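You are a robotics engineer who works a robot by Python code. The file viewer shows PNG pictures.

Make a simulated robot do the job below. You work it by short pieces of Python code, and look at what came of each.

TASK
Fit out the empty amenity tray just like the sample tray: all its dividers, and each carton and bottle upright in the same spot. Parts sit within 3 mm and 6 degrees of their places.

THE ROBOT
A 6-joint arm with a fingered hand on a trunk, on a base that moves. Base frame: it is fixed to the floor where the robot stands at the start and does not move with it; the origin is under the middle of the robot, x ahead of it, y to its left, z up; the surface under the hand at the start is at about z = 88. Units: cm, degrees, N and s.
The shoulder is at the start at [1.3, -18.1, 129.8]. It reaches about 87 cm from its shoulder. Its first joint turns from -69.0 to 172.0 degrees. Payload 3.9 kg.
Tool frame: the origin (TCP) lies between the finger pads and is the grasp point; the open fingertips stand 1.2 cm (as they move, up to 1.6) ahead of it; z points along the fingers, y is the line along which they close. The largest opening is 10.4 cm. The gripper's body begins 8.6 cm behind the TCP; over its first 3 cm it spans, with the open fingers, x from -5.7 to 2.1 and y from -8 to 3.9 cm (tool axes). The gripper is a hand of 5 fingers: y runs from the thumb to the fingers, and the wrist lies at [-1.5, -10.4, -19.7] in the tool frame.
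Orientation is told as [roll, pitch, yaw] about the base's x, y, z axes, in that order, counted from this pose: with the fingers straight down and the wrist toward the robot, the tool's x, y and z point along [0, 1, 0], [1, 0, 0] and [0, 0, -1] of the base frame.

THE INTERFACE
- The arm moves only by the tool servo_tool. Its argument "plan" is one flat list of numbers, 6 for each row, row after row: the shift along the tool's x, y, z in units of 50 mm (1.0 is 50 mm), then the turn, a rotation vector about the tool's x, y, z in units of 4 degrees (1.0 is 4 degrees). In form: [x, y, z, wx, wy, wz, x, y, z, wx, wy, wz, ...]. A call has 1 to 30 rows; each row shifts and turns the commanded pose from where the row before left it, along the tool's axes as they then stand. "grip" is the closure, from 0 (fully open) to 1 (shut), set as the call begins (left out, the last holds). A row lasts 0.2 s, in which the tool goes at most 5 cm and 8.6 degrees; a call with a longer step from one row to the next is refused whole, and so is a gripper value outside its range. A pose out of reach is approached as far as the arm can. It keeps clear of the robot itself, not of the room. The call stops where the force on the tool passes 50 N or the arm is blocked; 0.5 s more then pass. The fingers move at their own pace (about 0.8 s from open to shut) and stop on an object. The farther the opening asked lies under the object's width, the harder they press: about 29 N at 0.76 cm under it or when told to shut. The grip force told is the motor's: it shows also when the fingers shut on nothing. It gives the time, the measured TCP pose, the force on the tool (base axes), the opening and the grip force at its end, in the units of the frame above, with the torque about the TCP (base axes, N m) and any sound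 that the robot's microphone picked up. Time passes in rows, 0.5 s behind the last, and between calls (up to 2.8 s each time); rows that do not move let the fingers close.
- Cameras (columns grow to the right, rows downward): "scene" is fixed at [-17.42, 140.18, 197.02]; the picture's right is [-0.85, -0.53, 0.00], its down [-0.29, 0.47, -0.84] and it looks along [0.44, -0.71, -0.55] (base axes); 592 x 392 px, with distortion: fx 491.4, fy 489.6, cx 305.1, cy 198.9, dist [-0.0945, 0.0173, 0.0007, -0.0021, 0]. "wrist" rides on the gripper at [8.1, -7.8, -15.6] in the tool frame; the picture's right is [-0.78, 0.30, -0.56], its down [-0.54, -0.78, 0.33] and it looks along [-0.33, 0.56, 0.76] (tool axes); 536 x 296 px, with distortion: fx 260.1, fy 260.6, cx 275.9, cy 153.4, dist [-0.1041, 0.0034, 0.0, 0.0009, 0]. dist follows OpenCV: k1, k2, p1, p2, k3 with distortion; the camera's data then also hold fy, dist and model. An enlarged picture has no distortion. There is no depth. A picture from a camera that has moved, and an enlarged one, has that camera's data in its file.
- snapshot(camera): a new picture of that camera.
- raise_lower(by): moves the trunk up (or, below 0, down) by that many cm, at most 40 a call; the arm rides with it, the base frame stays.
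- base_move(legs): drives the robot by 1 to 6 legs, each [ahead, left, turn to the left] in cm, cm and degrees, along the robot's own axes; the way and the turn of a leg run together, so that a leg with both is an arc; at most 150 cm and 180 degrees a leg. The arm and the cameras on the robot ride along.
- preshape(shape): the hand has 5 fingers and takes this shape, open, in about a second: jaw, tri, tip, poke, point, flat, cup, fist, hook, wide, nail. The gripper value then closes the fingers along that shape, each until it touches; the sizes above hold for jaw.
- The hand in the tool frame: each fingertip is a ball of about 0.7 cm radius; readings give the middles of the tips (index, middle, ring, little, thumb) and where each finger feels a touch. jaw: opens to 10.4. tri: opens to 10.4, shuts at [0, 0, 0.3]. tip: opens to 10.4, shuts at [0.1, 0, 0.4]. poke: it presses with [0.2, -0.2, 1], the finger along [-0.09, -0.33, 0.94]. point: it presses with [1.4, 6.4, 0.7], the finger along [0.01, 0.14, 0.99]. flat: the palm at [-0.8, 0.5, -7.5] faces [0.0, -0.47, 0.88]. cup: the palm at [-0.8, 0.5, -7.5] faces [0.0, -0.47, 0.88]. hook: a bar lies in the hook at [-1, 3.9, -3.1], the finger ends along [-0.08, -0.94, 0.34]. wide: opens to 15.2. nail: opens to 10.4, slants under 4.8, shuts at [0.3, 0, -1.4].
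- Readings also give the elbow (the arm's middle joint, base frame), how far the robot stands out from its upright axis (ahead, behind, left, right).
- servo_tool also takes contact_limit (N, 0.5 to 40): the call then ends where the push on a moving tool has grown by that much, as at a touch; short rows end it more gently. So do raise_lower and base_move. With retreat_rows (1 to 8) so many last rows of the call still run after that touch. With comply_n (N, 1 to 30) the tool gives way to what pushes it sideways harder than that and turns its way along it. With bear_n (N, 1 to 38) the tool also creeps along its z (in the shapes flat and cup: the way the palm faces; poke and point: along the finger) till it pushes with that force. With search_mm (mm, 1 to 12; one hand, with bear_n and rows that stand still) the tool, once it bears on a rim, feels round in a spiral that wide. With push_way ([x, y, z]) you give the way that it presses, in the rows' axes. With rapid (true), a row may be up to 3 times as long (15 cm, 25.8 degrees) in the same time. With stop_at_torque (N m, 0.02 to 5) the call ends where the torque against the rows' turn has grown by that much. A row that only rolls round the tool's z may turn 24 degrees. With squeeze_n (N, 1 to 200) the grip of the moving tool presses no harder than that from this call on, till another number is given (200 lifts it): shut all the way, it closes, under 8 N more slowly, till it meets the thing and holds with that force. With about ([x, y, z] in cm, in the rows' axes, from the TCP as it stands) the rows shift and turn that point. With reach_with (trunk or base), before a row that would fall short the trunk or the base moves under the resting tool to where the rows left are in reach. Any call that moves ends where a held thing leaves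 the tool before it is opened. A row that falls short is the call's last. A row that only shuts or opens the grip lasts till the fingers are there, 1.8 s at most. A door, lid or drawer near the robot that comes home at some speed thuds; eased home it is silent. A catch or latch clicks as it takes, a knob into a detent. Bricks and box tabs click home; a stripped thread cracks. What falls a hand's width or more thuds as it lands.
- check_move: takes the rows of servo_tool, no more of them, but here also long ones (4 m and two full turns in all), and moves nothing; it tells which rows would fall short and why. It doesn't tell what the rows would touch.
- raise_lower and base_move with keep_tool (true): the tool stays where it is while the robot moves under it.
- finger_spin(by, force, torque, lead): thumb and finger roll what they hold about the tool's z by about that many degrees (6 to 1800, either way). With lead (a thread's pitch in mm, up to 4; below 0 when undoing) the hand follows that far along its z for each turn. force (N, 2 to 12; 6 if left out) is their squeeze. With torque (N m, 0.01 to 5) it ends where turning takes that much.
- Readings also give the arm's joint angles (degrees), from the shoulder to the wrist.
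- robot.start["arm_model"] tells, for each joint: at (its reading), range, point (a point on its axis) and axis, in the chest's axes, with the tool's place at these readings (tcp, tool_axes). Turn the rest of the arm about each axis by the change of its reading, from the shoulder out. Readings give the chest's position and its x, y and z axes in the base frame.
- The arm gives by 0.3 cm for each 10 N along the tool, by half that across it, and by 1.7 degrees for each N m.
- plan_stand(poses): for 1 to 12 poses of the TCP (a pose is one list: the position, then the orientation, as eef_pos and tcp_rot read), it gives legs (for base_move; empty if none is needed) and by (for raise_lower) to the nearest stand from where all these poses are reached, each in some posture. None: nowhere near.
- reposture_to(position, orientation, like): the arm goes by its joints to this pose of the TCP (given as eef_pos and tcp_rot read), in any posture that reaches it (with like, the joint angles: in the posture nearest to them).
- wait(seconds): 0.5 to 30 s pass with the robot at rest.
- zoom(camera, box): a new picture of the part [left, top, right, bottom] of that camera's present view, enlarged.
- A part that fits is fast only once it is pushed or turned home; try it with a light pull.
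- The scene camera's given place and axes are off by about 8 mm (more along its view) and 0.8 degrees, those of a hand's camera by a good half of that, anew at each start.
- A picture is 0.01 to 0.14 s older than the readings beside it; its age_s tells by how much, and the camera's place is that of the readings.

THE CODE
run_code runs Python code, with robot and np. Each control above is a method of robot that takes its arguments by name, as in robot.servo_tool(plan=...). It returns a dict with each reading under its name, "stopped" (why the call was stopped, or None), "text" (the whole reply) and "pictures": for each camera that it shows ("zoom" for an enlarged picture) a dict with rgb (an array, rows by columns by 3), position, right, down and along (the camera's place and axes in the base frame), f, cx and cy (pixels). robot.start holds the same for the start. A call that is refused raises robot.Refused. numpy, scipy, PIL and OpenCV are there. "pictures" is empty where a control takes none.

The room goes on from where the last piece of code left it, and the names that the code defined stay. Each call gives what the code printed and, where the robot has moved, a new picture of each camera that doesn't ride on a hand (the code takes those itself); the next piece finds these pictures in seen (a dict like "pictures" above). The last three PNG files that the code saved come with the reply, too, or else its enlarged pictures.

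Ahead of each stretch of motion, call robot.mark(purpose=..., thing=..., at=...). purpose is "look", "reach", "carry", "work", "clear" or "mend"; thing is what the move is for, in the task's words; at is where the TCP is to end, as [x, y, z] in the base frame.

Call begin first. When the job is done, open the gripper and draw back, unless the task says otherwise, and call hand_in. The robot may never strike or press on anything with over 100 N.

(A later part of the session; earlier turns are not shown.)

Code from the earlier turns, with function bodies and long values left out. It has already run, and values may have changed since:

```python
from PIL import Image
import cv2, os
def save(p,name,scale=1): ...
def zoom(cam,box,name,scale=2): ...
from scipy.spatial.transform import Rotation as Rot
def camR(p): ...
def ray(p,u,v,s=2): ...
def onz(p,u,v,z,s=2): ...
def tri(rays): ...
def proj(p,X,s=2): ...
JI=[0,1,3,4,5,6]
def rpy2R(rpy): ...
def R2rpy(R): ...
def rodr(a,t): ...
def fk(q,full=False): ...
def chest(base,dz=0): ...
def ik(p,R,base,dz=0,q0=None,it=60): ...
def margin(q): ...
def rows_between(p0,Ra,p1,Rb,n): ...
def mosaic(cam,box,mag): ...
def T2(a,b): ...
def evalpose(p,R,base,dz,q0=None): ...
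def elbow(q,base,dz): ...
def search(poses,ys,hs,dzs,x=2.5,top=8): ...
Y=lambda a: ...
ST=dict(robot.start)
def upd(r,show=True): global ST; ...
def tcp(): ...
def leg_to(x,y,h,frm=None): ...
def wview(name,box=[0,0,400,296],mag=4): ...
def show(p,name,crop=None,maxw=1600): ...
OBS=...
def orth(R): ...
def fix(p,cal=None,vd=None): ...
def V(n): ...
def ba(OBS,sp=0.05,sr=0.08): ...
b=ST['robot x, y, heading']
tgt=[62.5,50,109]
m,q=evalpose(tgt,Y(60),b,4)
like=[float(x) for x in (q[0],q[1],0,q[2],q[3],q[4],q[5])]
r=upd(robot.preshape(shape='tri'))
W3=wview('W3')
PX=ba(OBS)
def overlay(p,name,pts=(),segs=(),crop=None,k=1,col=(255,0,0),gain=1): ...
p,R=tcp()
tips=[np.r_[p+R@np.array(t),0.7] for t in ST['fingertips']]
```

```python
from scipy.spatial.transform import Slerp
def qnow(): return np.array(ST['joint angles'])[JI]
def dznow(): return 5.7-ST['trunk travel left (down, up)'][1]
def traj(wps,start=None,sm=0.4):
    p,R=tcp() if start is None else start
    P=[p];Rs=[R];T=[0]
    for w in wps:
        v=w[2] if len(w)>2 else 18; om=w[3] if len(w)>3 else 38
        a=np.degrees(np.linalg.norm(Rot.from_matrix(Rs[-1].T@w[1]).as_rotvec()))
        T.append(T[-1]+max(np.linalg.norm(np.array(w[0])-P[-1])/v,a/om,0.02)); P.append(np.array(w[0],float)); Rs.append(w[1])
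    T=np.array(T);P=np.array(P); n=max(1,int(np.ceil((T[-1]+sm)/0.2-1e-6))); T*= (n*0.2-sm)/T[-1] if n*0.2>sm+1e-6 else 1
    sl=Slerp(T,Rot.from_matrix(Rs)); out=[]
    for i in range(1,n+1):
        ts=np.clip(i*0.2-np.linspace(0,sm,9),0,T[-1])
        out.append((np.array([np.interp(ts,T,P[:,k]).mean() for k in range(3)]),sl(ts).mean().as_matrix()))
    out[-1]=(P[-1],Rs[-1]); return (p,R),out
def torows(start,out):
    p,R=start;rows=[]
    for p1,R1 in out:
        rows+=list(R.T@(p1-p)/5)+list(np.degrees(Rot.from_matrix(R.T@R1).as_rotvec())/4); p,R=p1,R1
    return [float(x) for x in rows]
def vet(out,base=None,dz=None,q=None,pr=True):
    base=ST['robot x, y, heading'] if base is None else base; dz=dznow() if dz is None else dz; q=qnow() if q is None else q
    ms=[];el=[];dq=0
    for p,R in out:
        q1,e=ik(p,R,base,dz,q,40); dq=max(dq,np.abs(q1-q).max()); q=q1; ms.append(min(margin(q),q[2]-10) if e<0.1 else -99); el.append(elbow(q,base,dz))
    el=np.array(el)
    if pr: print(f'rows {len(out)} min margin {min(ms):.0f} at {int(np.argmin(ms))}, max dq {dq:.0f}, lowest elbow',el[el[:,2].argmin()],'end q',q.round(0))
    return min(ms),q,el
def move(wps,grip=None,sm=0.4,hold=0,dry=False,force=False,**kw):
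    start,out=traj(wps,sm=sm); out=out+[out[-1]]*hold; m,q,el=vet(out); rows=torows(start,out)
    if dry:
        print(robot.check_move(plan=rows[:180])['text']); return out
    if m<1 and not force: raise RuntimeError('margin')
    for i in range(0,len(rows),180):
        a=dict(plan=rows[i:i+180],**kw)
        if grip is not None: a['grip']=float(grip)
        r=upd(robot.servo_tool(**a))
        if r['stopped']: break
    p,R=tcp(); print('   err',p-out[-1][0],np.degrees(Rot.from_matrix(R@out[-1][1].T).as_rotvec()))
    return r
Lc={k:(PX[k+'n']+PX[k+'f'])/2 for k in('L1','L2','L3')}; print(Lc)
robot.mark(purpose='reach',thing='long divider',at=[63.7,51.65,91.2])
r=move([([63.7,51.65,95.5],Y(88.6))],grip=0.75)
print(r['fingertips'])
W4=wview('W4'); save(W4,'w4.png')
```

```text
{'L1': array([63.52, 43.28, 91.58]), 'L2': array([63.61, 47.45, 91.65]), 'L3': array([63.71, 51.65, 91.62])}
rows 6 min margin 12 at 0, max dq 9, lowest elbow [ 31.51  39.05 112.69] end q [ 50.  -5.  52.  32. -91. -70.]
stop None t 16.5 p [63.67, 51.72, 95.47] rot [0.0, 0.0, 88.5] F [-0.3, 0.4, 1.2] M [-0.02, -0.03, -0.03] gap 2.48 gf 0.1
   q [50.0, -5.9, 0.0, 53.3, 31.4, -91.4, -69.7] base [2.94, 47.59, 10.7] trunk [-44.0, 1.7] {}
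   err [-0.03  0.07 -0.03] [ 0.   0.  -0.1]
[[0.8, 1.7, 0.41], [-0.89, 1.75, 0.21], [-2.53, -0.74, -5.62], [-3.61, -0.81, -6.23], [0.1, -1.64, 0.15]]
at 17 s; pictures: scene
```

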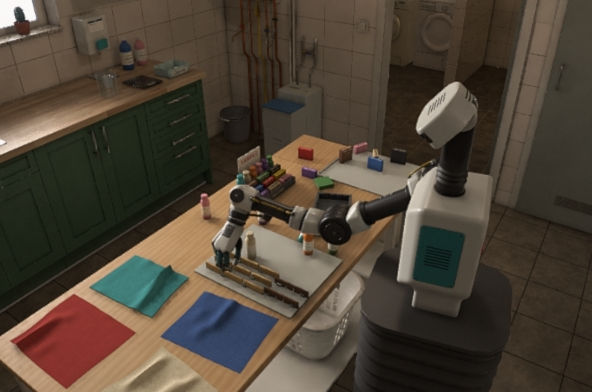

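View /workdir/runs/start0/w4.png

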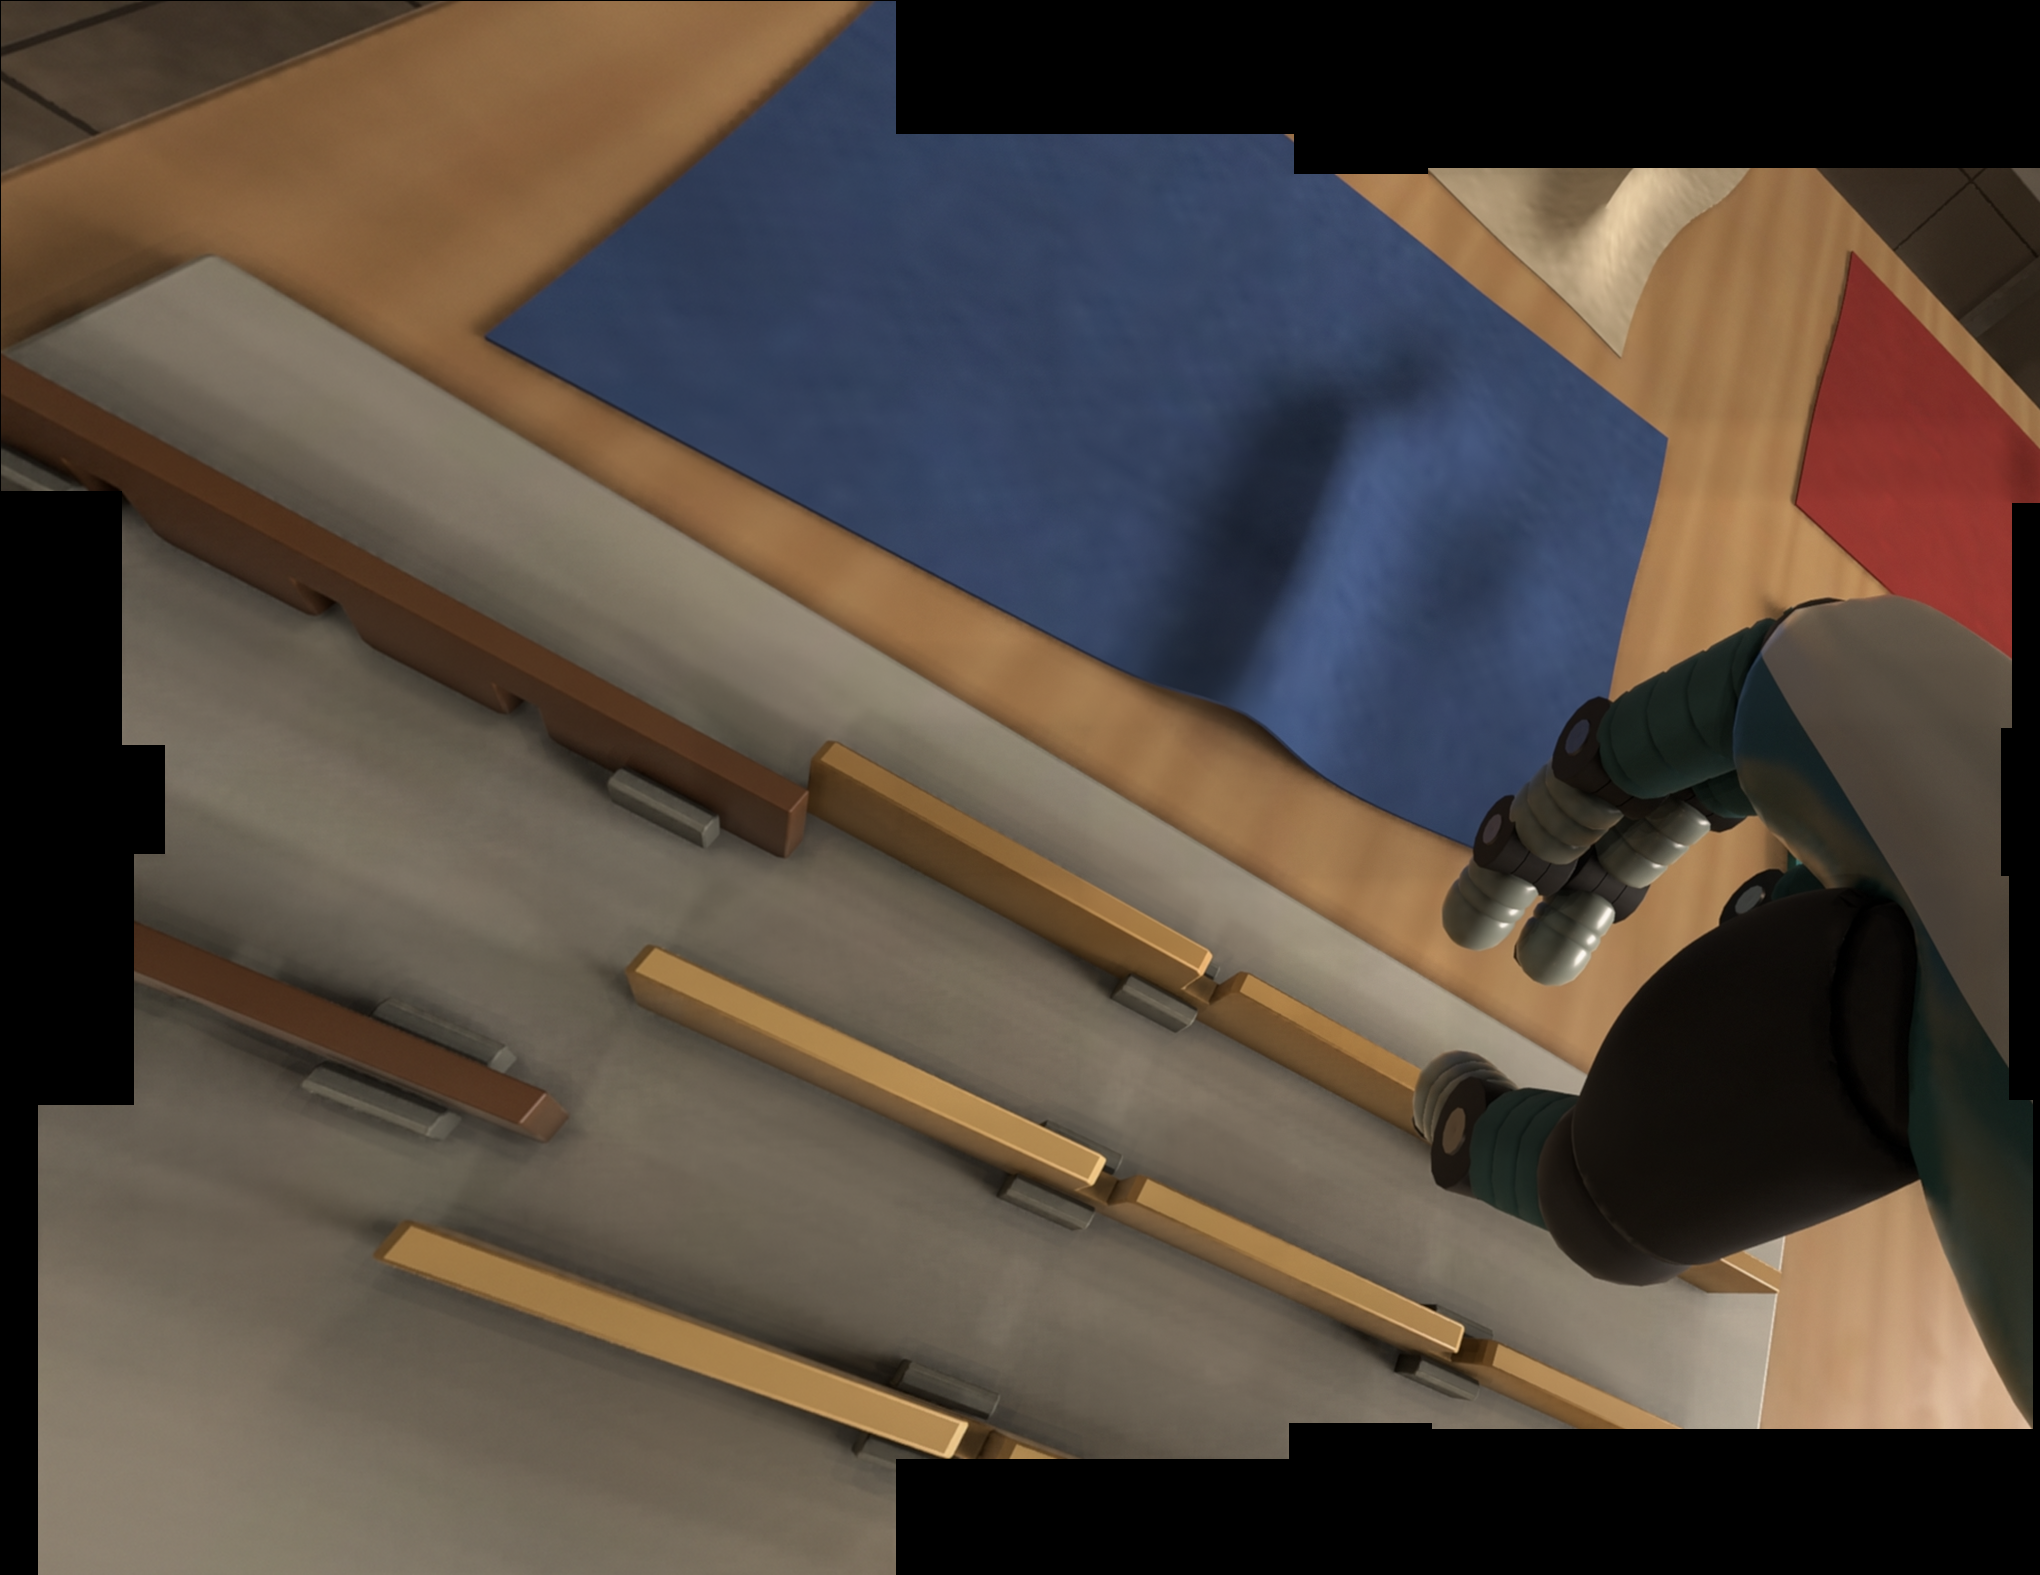

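```python
for k,uv in dict(mNL=(212,255),bl1=(485,337),bl3=(1668,438),L3n=(828,751),L2n=(646,960),L1n=(400,1240),L3a=(1205,960),L3b=(1243,983),L2a=(1097,1169),L2b=(1145,1191),L2c=(1459,1336),L2d=(1496,1355),L3f=(1780,1282),C1f=(532,1107),C2f=(800,802)).items(): OBS[k]['W4']=uv
OBS['be']={'W3':(1169,358),'W4':(1621,356)};OBS['rd']={'W3':(1370,417),'W4':(1796,503)}
PX=ba(OBS)
p,R=tcp(); tips=[np.r_[p+R@np.array(t),0.7] for t in ST['fingertips']]
overlay(V('W4'),'a.png',tips,crop=(1200,650,1900,1350),k=1.5,gain=1.4)
def sview(box,mag=6):
    return fix(mosaic('scene',box,mag))
s=sview([185,215,284,281]); overlay(s,'b.png',tips,k=2,gain=1.3)
```

```text
wrist [ 0.06  0.15  0.05  0.26 -0.23  0.49] [0.19 0.14 0.27 0.12 0.13 0.11] 
scene [ 0.41  0.04 -1.34  0.38  0.11  0.2 ] [0.34 0.4  0.44 0.13 0.12 0.14]
W0 [-0.01 -0.01  0.   -0.02  0.03 -0.01]
W1 [ 0.02  0.02  0.02  0.03 -0.04  0.08]
W2 [ 0.   -0.01 -0.04  0.01  0.01  0.02]
W3 [-0.02 -0.01 -0.02 -0.05 -0.01 -0.02]
W4 [ 0.01  0.01  0.03  0.05  0.03 -0.06]
tBR [66.39 -5.78 91.74] {'S0': 0.5, 'W0': 0.2, 'W2': 0.4}
tFR [ 53.42 -11.34  91.81] {'S0': 1.2, 'W0': 0.4, 'W1': 0.3}
tFL [43.4  11.73 92.03] {'S0': 0.3, 'W1': 0.4, 'W1z': 0.2}
tFLb [43.42 11.7  88.54] {'S0': 0.6, 'W1': 2.8, 'W1z': 0.9}
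mFR [77.62 22.76 88.95] {'S0': 1.1, 'W1': 0.7, 'W2': 0.7}
mNR [38.72 23.75 88.85] {'S0': 0.2, 'W1': 0.1}
mNL [39.63 55.6  88.95] {'S0': 0.5, 'W2': 2.7, 'W4': 1.2}
mFL [78.48 54.59 88.87] {'S0': 0.8, 'W2': 0.7, 'W3': 0.2}
cream [66.27 38.88 99.34] {'S0': 0.9, 'W1': 2.0, 'W2': 1.2}
purple [75.37 19.67 98.57] {'S0': 0.7, 'W1': 0.4}
orange [50.74 26.79 99.39] {'S0': 0.8, 'W1': 0.3}
green [44.14 21.14 98.61] {'S0': 0.0, 'W1': 0.0}
pink [96.03 28.04 98.7 ] {'S0': 0.3, 'W2': 0.2}
sg2 [ 94.88  -6.18 105.  ] {'S0': 0.0, 'W1': 0.0}
sBL [95.38 13.16 91.86] {'S0': 0.3, 'W1': 0.2}
sFR [ 80.47 -11.35  91.95] {'S0': 0.7, 'W0': 0.4}
bl1 [42.38 57.34 88.26] {'S0': 1.1, 'W2': 0.4, 'W3': 1.5, 'W4': 0.6}
bl2 [69.36 60.03 88.33] {'S0': 1.0, 'W2': 0.5, 'W3': 0.7}
tc [77.81 58.01 88.58] {'S0': 0.4, 'W2': 1.0, 'W3': 1.6}
gA [ 74.47 -16.53  90.13] {'S0': 0.4, 'W0': 0.2}
gB [ 69.01 -12.27  90.07] {'S0': 0.0, 'W0': 0.0}
gC [ 64.9  -17.63  90.13] {'S0': 2.0, 'W0': 0.9}
gD [ 70.31 -21.77  90.11] {'S0': 0.8, 'W0': 0.5}
y1 [ 39.63 -11.67  93.27] {'S0': 1.4, 'W0': 0.3}
y3 [ 37.   -18.35  93.53] {'S0': 2.0, 'W0': 0.4}
cmN [ 37.58 -21.42  88.8 ] {'S0': 0.4, 'W0': 0.2}
bl3 [67.6  81.17 88.43] {'W2': 0.4, 'W3': 0.1, 'W4': 0.3}
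tc2 [75.28 77.53 88.43] {'W2': 0.2, 'W3': 0.3}
L3n [52.07 51.87 91.58] {'W2': 1.2, 'W3': 0.4, 'S0': 1.7, 'W4': 0.4}
L3f [75.7  51.27 91.57] {'W2': 1.4, 'W3': 0.5, 'S0': 0.7, 'W4': 0.7}
L2n [51.97 47.67 91.62] {'W2': 2.0, 'W3': 0.8, 'S0': 1.4, 'W1': 0.5, 'W4': 1.0}
L2f [75.57 47.06 91.62] {'W2': 0.6, 'S0': 0.3, 'W1': 0.3}
L1n [51.86 43.5  91.55] {'W2': 2.0, 'W3': 2.7, 'S0': 0.5, 'W1': 1.6, 'W4': 0.7}
L1f [75.45 42.88 91.56] {'W2': 0.1, 'S0': 1.1, 'W1': 0.8}
L3a [59.43 51.63 91.76] {'W3': 0.5, 'W2': 0.5, 'W4': 0.0}
L3b [60.35 51.64 91.59] {'W3': 1.0, 'W2': 1.5, 'W4': 0.4}
L3c [67.3  51.44 91.82] {'W3': 0.8, 'W2': 1.0}
L3d [68.45 51.49 91.28] {'W3': 0.2, 'W2': 0.2}
L2a [59.38 47.48 91.56] {'W3': 0.7, 'W2': 0.6, 'W4': 0.2}
L2b [60.34 47.49 91.32] {'W3': 1.4, 'W2': 1.3, 'W4': 1.7}
L2c [67.27 47.29 91.57] {'W3': 0.9, 'W2': 0.8, 'W4': 0.9}
L2d [68.25 47.25 91.48] {'W3': 0.3, 'W2': 0.4, 'W4': 0.0}
C1f [52.07 45.38 91.62] {'W3': 2.5, 'W2': 1.3, 'S0': 0.6, 'W4': 0.7}
C2f [52.24 50.85 91.58] {'W3': 1.8, 'W2': 1.4, 'S0': 1.7, 'W4': 0.5}
C1n [39.34 45.67 91.65] {'S0': 0.3, 'W2': 0.1}
C2n [39.49 51.18 91.65] {'S0': 0.4, 'W2': 0.2}
be [64.52 83.54 88.36] {'W3': 0.0, 'W4': 0.0}
rd [74.56 83.79 88.52] {'W3': 0.1, 'W4': 0.0}
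at 17 s; pictures: a.png, b.png
```

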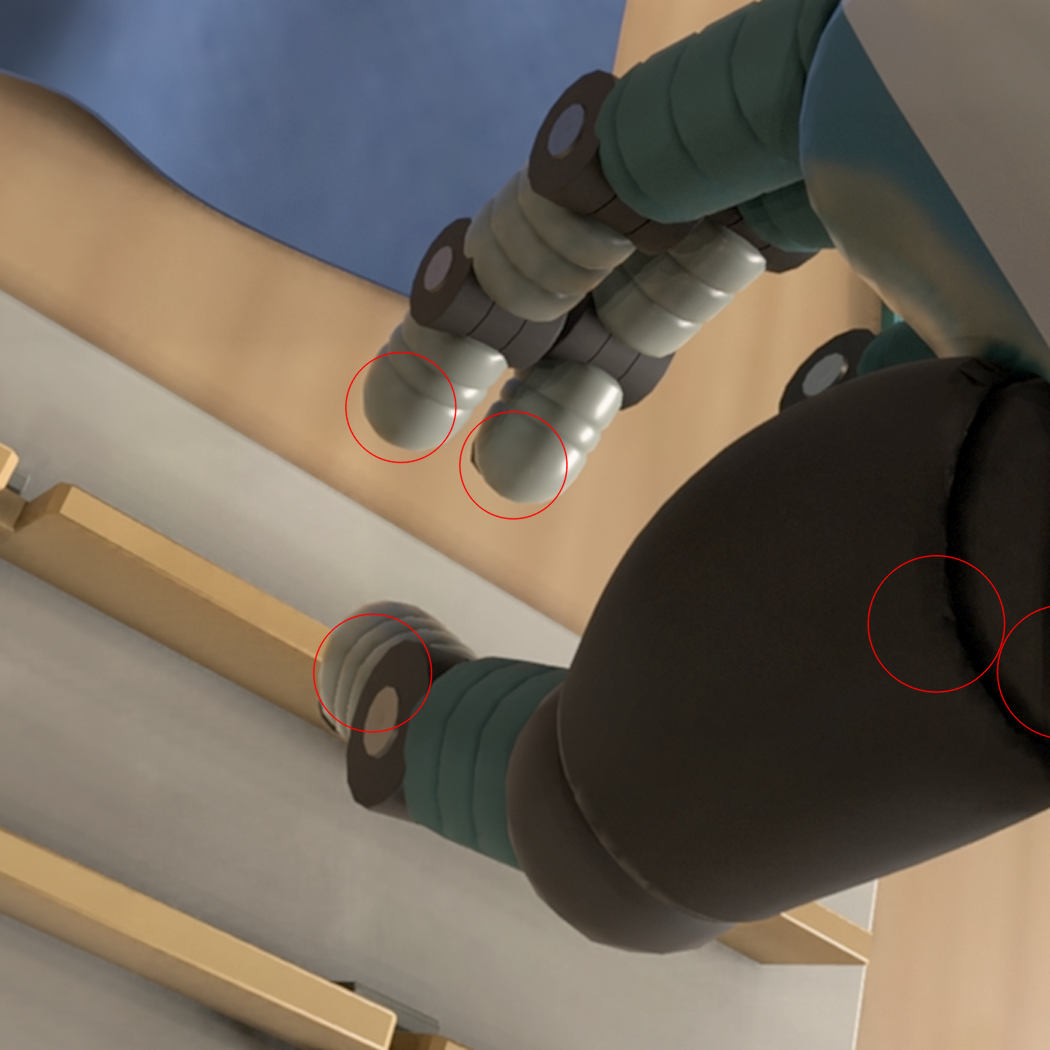

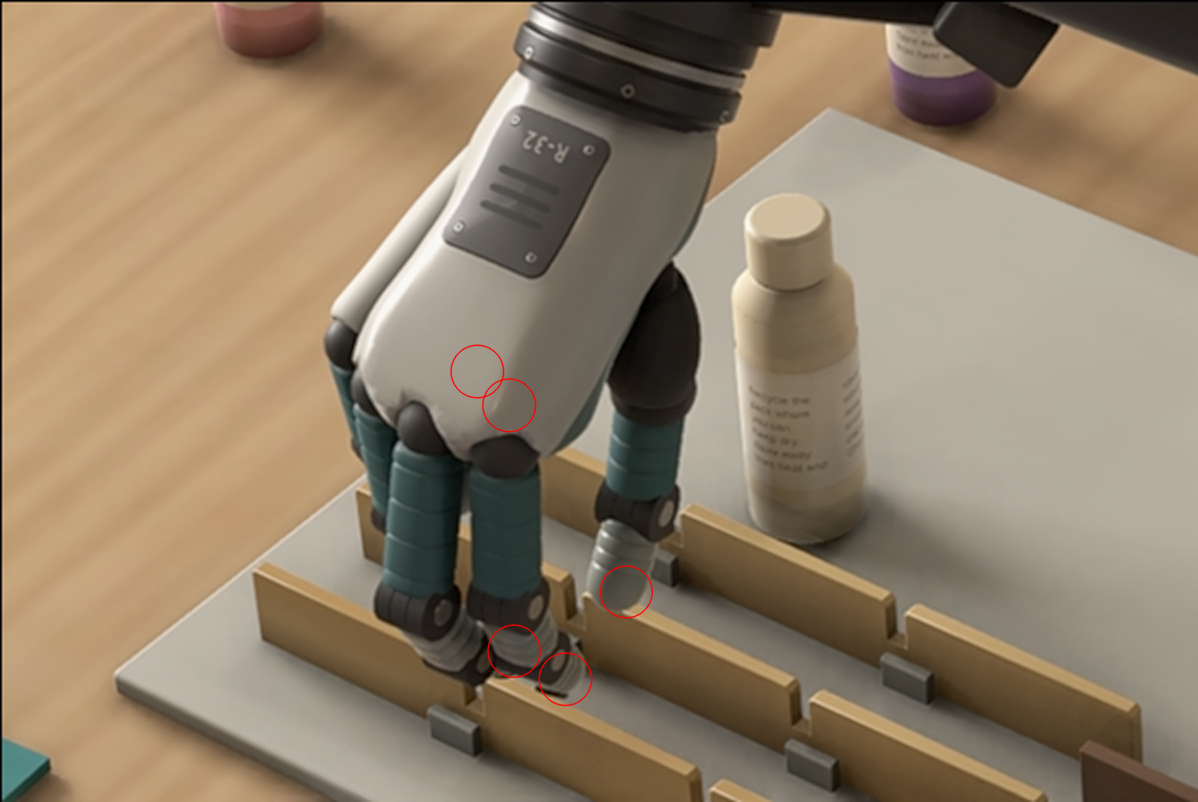

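```python
for n,a,b in [('iDIP',(1492,828),(553,667)),('iPIP',(1577,737),(537,607)),('tIP',(1453,1130),(666,514))]:
    X,e=tri([ray(V('W4'),*a,1),ray(s,*b,2)]); print(n,R.T@(X-p),e)
overlay(V('W1z'),'a.png',crop=(190,230,560,790),k=2.5,gain=1.6)
overlay(V('W0'),'b.png',crop=(740,380,1100,880),k=2.8,gain=1.7)
overlay(V('S0'),'c.png',crop=(750,390,1040,700),k=4,gain=1.7)
```

```text
iDIP [ 1.56  2.79 -1.1 ] [0.07, 0.07]
iPIP [ 1.84  3.41 -3.69] [0.07, 0.07]
tIP [ 0.8  -2.81 -1.94] [0.09, 0.09]
at 17 s; pictures: a.png, b.png, c.png
```

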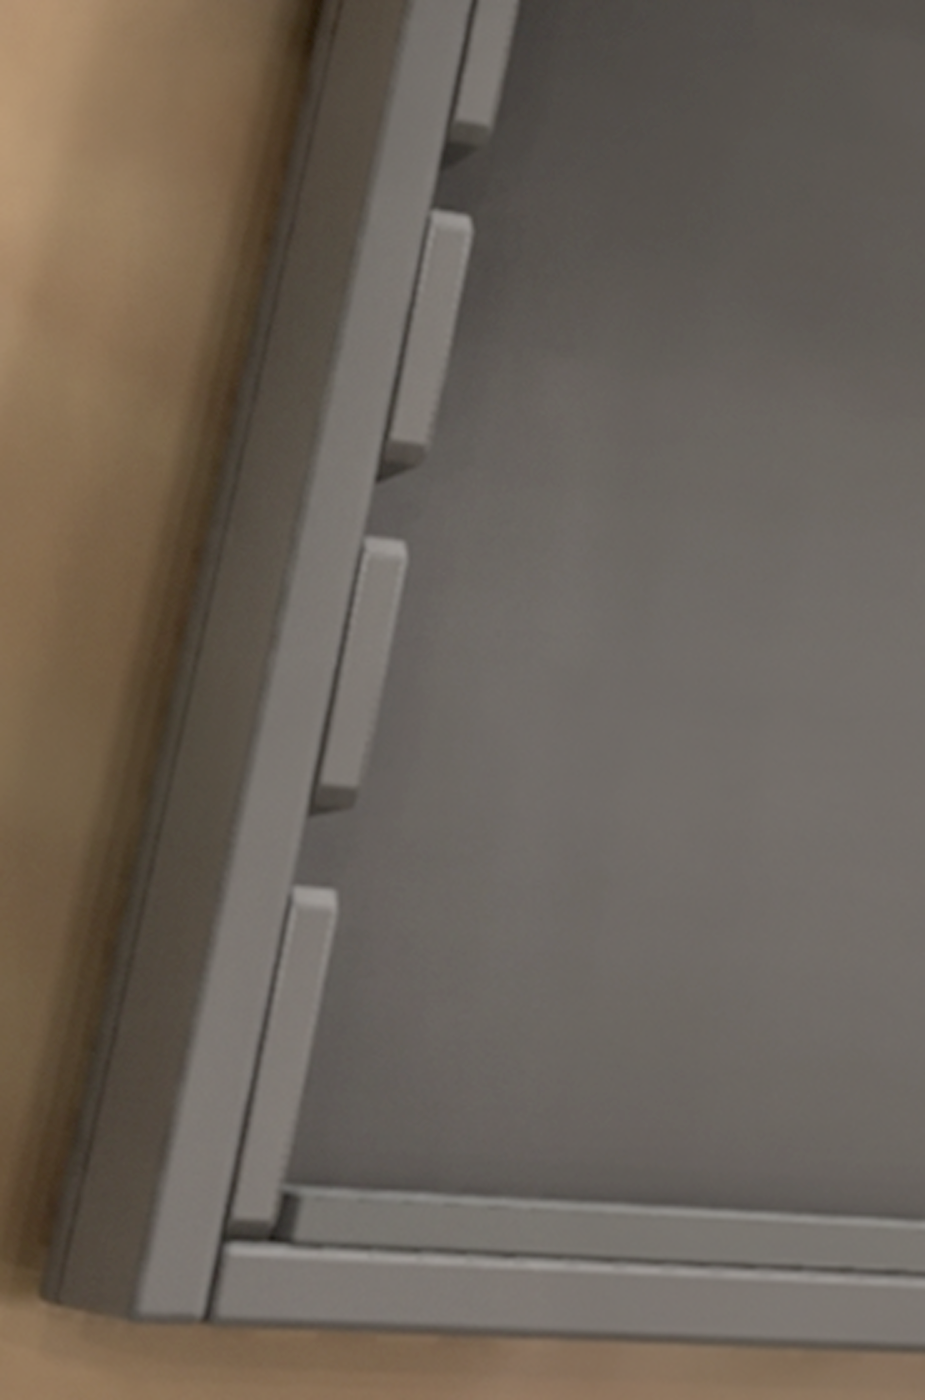

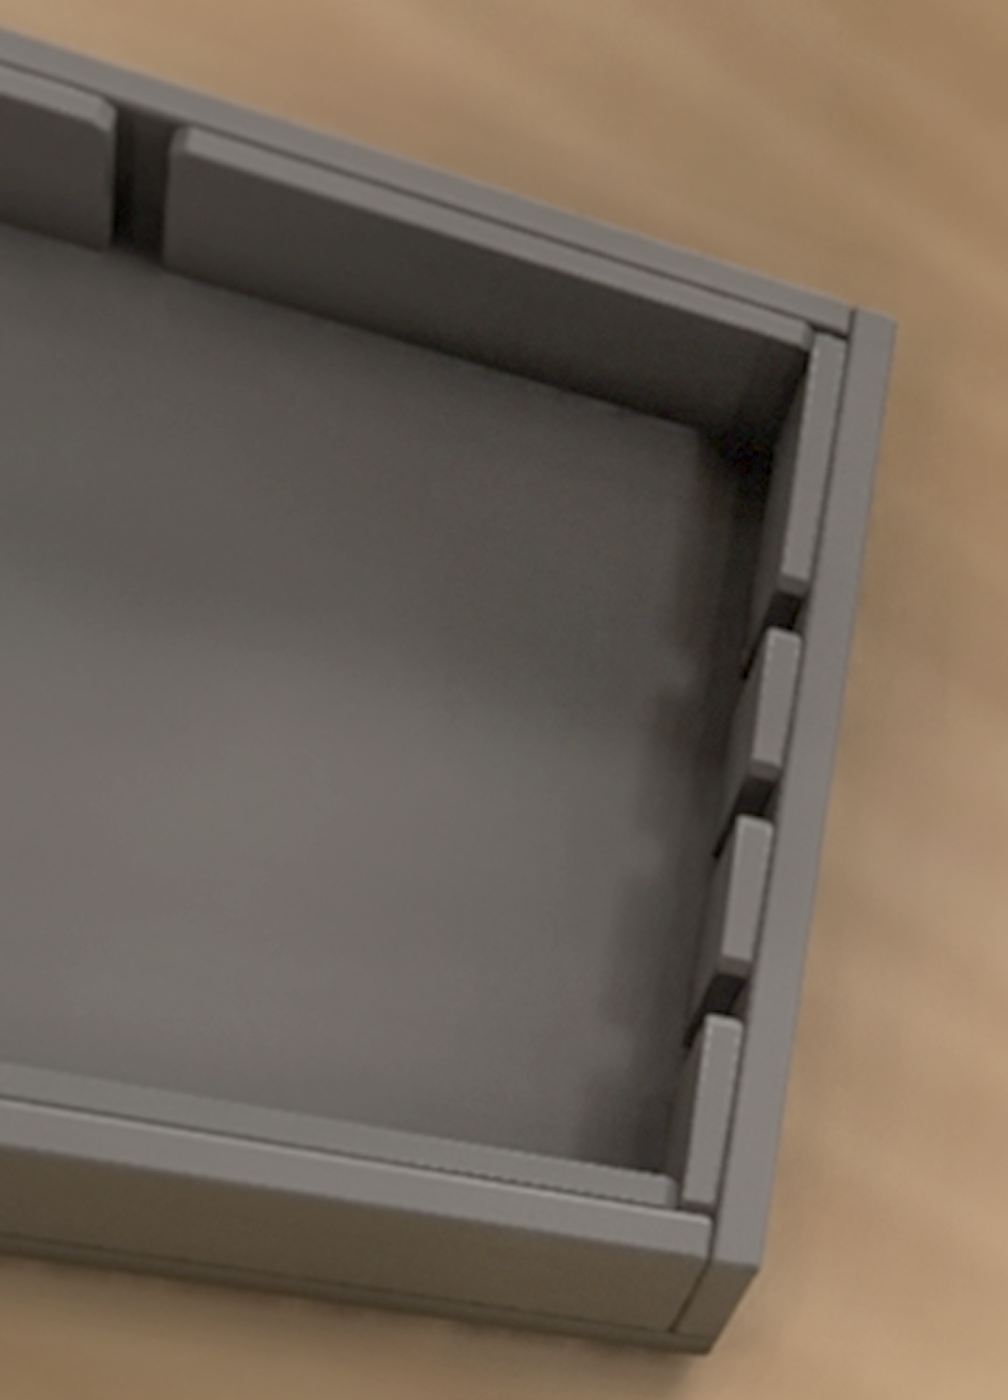

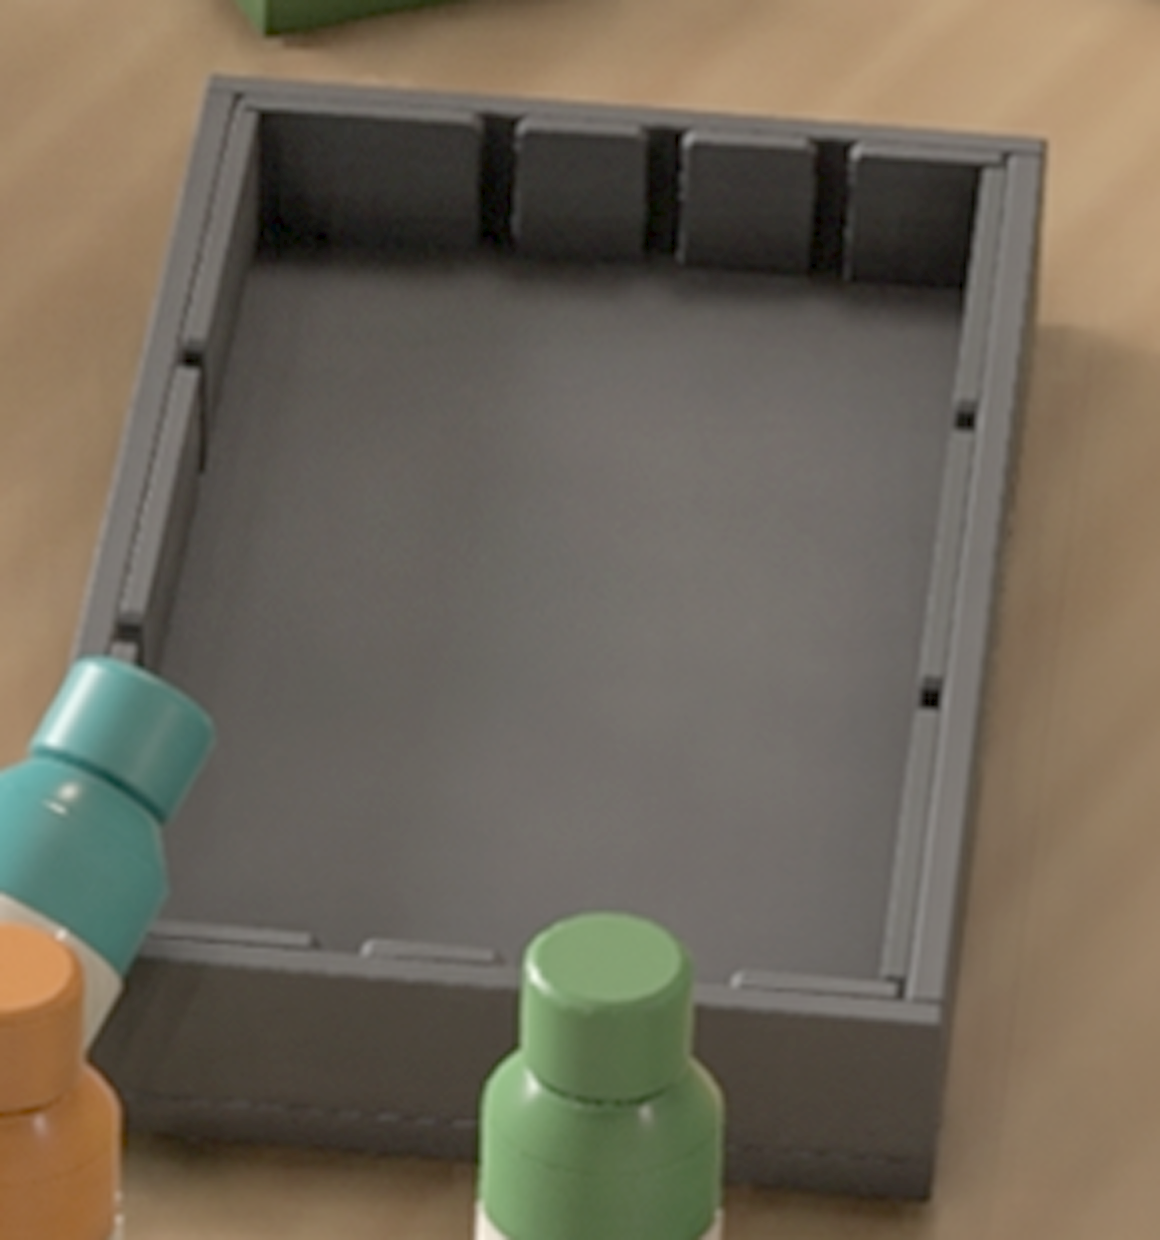

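```python
def cp(u,v,crop,k): return ((u+0.5)/k-0.5+crop[0],(v+0.5)/k-0.5+crop[1])
TC=(PX['tBR']+PX['tFL'])/2; TYAW=23.4
def TR(): return rodr([0,0,1],np.radians(TYAW))
def toT(X): d=np.array(X,float)-[TC[0],TC[1],0]; return TR().T@d
def frT(u,v,z): return np.array([TC[0],TC[1],0])+TR()@np.array([u,v,z])
print(TC,[toT(PX[k]) for k in('tBR','tFR','tFL')])
print('left'); 
for q in [(487,130),(470,218),(426,450),(405,545),(356,792),(335,895),(278,1222),(225,1242),(137,1315)]: print(toT(onz(V('W1z'),*cp(*q,(190,230),2.5),91.9,1)))
print('right')
for q in [(782,578),(770,634),(750,765),(740,822),(722,960),(707,1018),(812,345),(850,335),(895,318),(115,125),(172,150)]: print(toT(onz(V('W0'),*cp(*q,(740,380),2.8),91.75,1)))
print('scene')
for q in [(483,130),(514,132),(646,142),(682,144),(814,155),(849,157),(965,408),(930,686),(192,348),(129,621),(316,940),(364,946),(497,955),(732,978)]: print(toT(onz(V('S0'),*cp(*q,(750,390),4),91.8,1)))
print('floor',toT(tri([ray(V('W0'),*cp(165,268,(740,380),2.8),1),(frT(6.1,-4.15,0),np.array([0,0,1.]))])[0]))
print('divider', [onz(V('W4'),*q,91.58,1) for q in [(409,1229),(386,1259),(967,1422),(948,1453),(403,1221),(375,1255)]])
```

```text
[54.9   2.97 91.88] [array([  7.07, -12.6 ,  91.74]), array([ -7.04, -12.55,  91.81]), array([-7.07, 12.6 , 92.03])]
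left
[ 2.46 11.73 91.9 ]
[ 1.67 11.72 91.9 ]
[-0.34 11.7  91.9 ]
[-1.14 11.72 91.9 ]
[-3.13 11.71 91.9 ]
[-3.93 11.72 91.9 ]
[-6.36 11.65 91.9 ]
[-6.52 12.03 91.9 ]
[-7.05 12.58 91.9 ]
right
[  2.48 -11.67  91.75]
[  1.6  -11.63  91.75]
[ -0.37 -11.63  91.75]
[ -1.2  -11.62  91.75]
[ -3.14 -11.66  91.75]
[ -3.96 -11.59  91.75]
[  6.21 -11.59  91.75]
[  6.57 -12.04  91.75]
[  7.09 -12.57  91.75]
[ 6.2  -3.68 91.75]
[ 6.1  -4.28 91.75]
scene
[  2.35 -11.5   91.8 ]
[  1.82 -11.51  91.8 ]
[ -0.4  -11.51  91.8 ]
[ -1.   -11.53  91.8 ]
[ -3.22 -11.49  91.8 ]
[ -3.81 -11.51  91.8 ]
[-6.26 -4.19 91.8 ]
[-6.26  3.74 91.8 ]
[ 6.36 -4.2  91.8 ]
[ 6.38  3.72 91.8 ]
[ 2.48 11.76 91.8 ]
[ 1.74 11.81 91.8 ]
[-0.28 11.75 91.8 ]
[-3.85 11.84 91.8 ]
floor [ 6.11 -4.22 89.32]
divider [array([51.86, 43.64, 91.58]), array([51.88, 43.28, 91.58]), array([59.3 , 43.52, 91.58]), array([59.25, 43.09, 91.58]), array([51.75, 43.7 , 91.58]), array([51.75, 43.28, 91.58])]
at 17 s; pictures: none, as the robot has not moved
```

```python
c=(PX['L3n']+PX['L3f'])/2
r=move([([c[0],c[1]-0.03,91.25],Y(88.55),7)],grip=0.8)
r=upd(robot.servo_tool(plan=[0]*6*3,grip=1.0,squeeze_n=15)); print(r['text'])
W5=wview('W5',[20,90,400,296]); show(W5,'a.png',maxw=2000)
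s=sview([185,225,284,291]); p,R=tcp(); tips=[np.r_[p+R@np.array(t),0.7] for t in ST['fingertips']]; overlay(s,'b.png',tips,k=2,gain=1.3)
```

```text
rows 6 min margin 17 at 0, max dq 3, lowest elbow [ 33.66  38.31 115.07] end q [ 52.  -5.  41.  33. -83. -75.]
stop None t 18.3 p [63.99, 51.63, 91.33] rot [-0.1, 0.1, 88.5] F [-0.1, 0.0, 0.5] M [-0.02, 0.0, 0.0] gap 1.97 gf 0.1
   q [51.5, -5.4, 0.0, 42.8, 32.0, -83.8, -74.6] base [2.94, 47.59, 10.7] trunk [-44.0, 1.7] {}
   err [0.11 0.09 0.08] [-0.1  -0.1  -0.05]
stop None t 19.8 p [63.99, 51.65, 91.31] rot [0.0, 0.1, 88.4] F [0.2, -0.6, -0.2] M [0.02, -0.01, -0.07] gap 0.02 gf 14.7
   q [51.5, -5.4, 0.0, 42.7, 32.0, -83.8, -74.5] base [2.94, 47.59, 10.7] trunk [-44.0, 1.7] {'touch': [[1.01, 0.19, 0.41], [-0.97, 0.2, 0.29], None, None, [-0.01, -0.31, 0.4]]}
clock: 19.8
eef_pos: [63.99, 51.65, 91.31]
tcp_rot: [0.0, 0.1, 88.4]
contact_force: [0.2, -0.6, -0.2]
mean force: [0.12, -0.29, 0.22]
moment: [0.02, -0.01, -0.07]
finger_gap: 0.02
grasp_force: 14.7
shape: tri
fingertips: [[0.97, 0.56, 0.49], [-0.9, 0.64, 0.27], [-2.54, -0.73, -5.95], [-3.57, -0.81, -6.65], [0.02, -0.8, 0.35]]
touch: [[1.01, 0.19, 0.41], [-0.97, 0.2, 0.29], -, -, [-0.01, -0.31, 0.4]]
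joint angles: [51.5, -5.4, 0.0, 42.7, 32.0, -83.8, -74.5]
elbow: [33.88, 38.14, 115.54]
joints allow a turn about the tool's z of: [50.0, 0.0]
trunk travel left (down, up): [-44.0, 1.7]
robot x, y, heading: [2.94, 47.59, 10.7]
stands out: [67.2, 30.4, 28.4, 28.4]
chest position: [0.39, 47.1, 133.6]
chest axes: [[0.983, 0.1836, -0.0033], [-0.1835, 0.983, 0.0017], [0.0035, -0.0011, 1.0]]
at 20 s; pictures: scene, a.png, b.png
```

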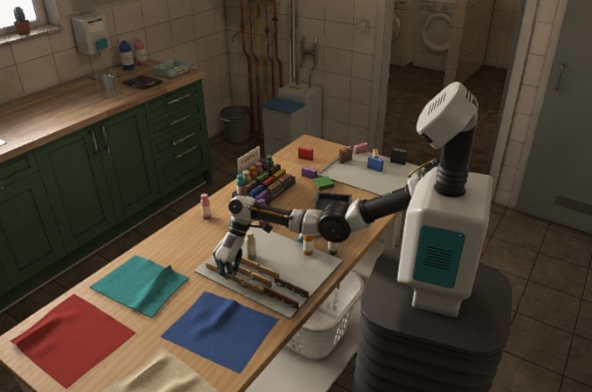

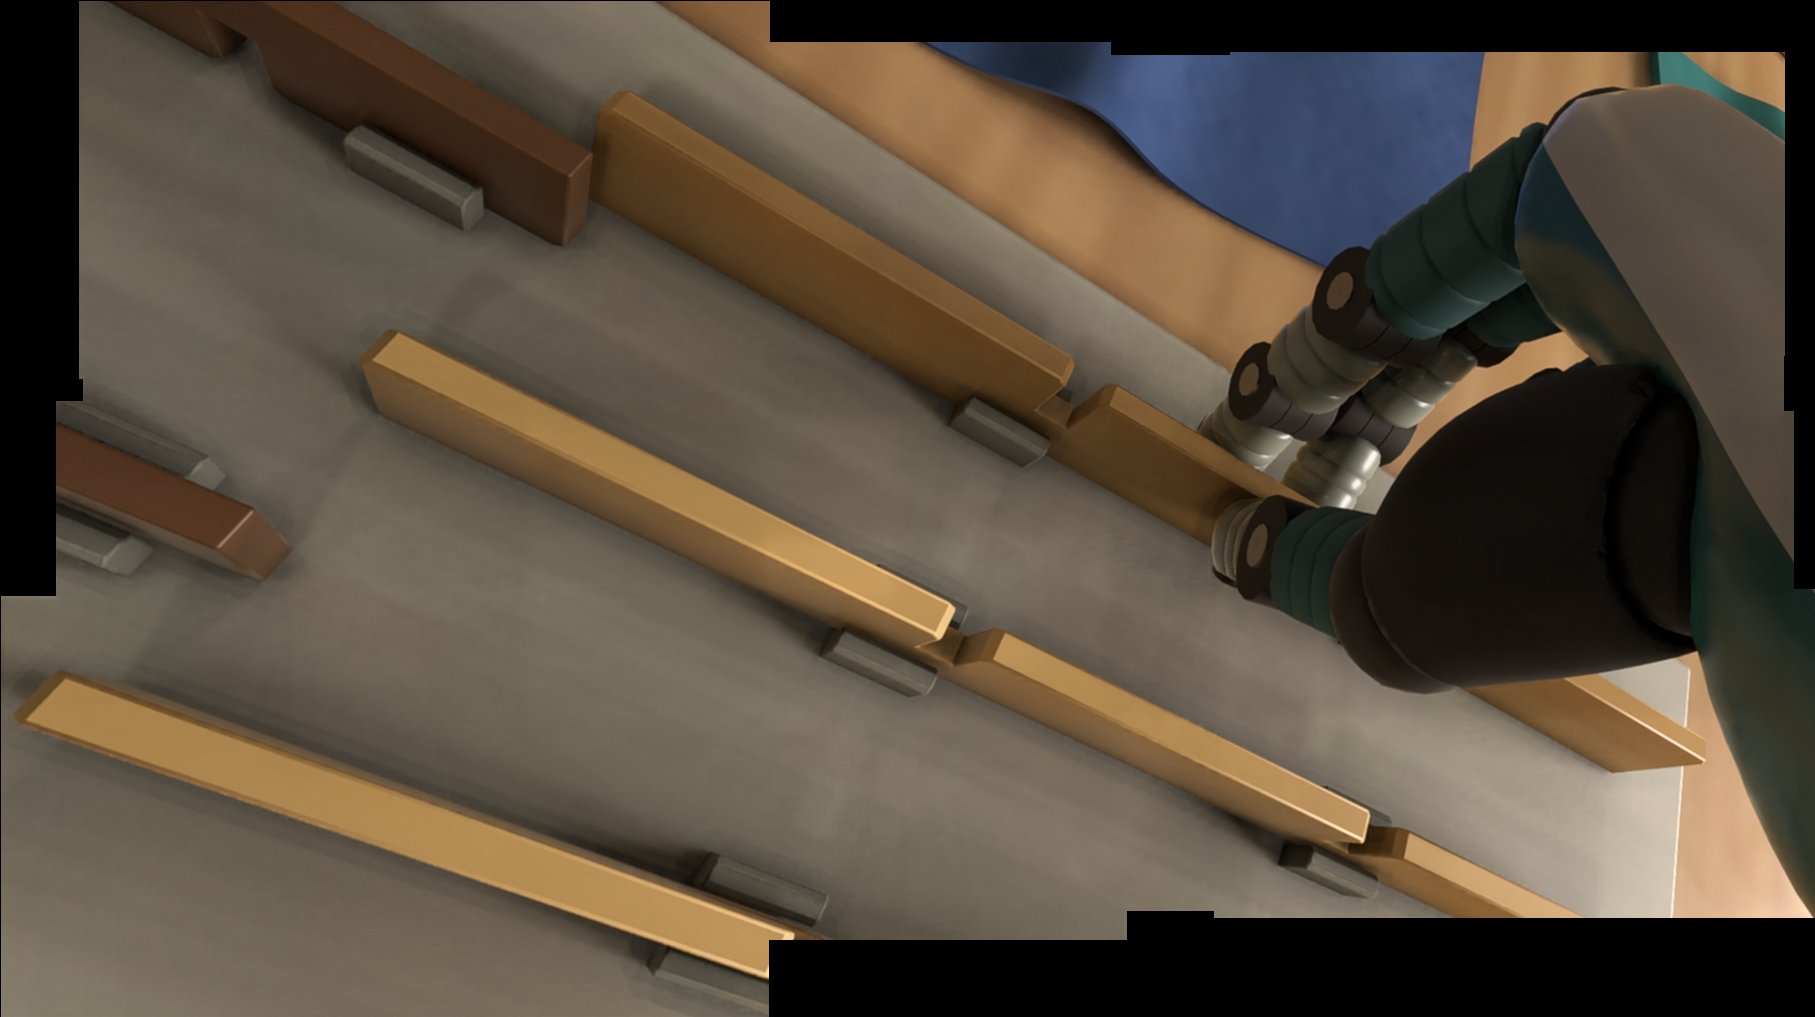

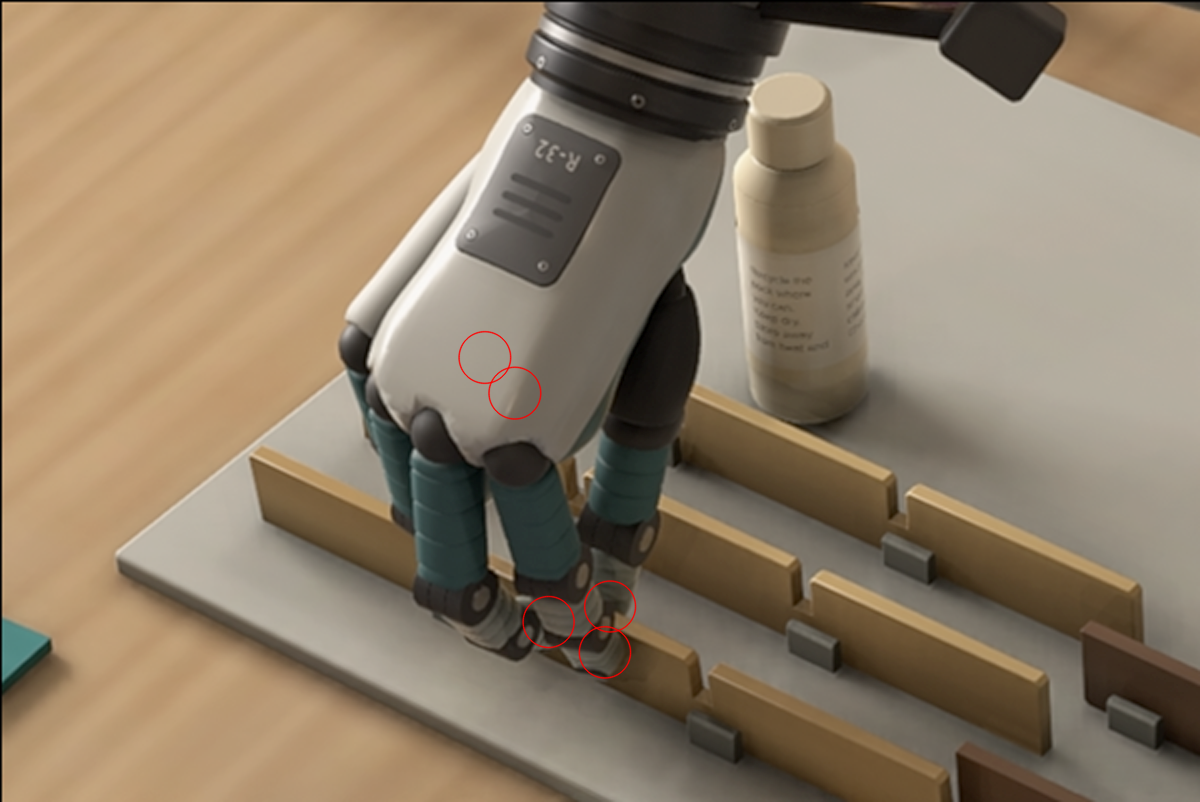

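```python
def pose(p,R):
    T=np.eye(4);T[:3,:3]=R;T[:3,3]=p;return T
def Rz(a): return rodr([0,0,1],np.radians(a))
inv=np.linalg.inv
# divider frame: x along its length (= tool x), y across (= tool y), z down, origin top middle
c=(PX['L3n']+PX['L3f'])/2
HELD=inv(pose(*tcp()))@pose(c,Y(88.55)); print(HELD)
def tool_for(objT): T=objT@inv(HELD); return T[:3,3],T[:3,:3]
ph,Rh=tool_for(pose(frT(-3.54,0,91.9+0.7+2.7),Y(TYAW))); print(ph,R2rpy(Rh))
p,R=tcp()
wps=[(p+[0,0,2],R,5),(p+[0,0,6],R,12),([62,50.5,104],Y(80)),([55,14,104.5],Y(32),22),(ph+[0,0,7],Rh),(ph,Rh,12)]
out=move(wps,dry=True)
print(vet(out)[2][::3])
```

```text
[[ 1.    0.    0.    0.1 ]
 [-0.    1.    0.   -0.09]
 [ 0.   -0.    1.   -0.27]
 [ 0.    0.    0.    1.  ]]
[51.77  1.51 95.03] [-0.    0.1  23.25]
rows 23 min margin -99 at 16, max dq 18, lowest elbow [ 26.75  21.81 108.1 ] end q [-40.  99.  93. 115. -13. -25.]
would fall short: row 17, 18, 19 (row 17: the arm can't take that pose from this posture; short by 3.5 cm and 2.0 degrees; another posture of the arm reaches the last pose; with reach_with the robot looks for a place from which the rows are in reach)
fingertips at the last pose, as now bent (base frame): [[52.0, 2.5, 94.4], [52.9, 0.8, 94.6], [52.2, -1.2, 100.9], [52.6, -2.3, 101.5], [51.1, 1.1, 94.6]]
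rows 23 min margin -99 at 16, max dq 18, lowest elbow [ 26.75  21.81 108.1 ] end q [-40.  99.  93. 115. -13. -25.]
[[ 34.28  38.2  115.92]
 [ 33.89  38.29 115.38]
 [ 31.76  37.13 112.26]
 [ 28.4   26.58 108.28]
 [ 22.24  11.44 110.71]
 [ 15.45  -1.43 127.39]
 [ 17.03  -1.65 134.35]
 [ 18.64  -1.07 135.7 ]]
at 20 s; pictures: scene
```

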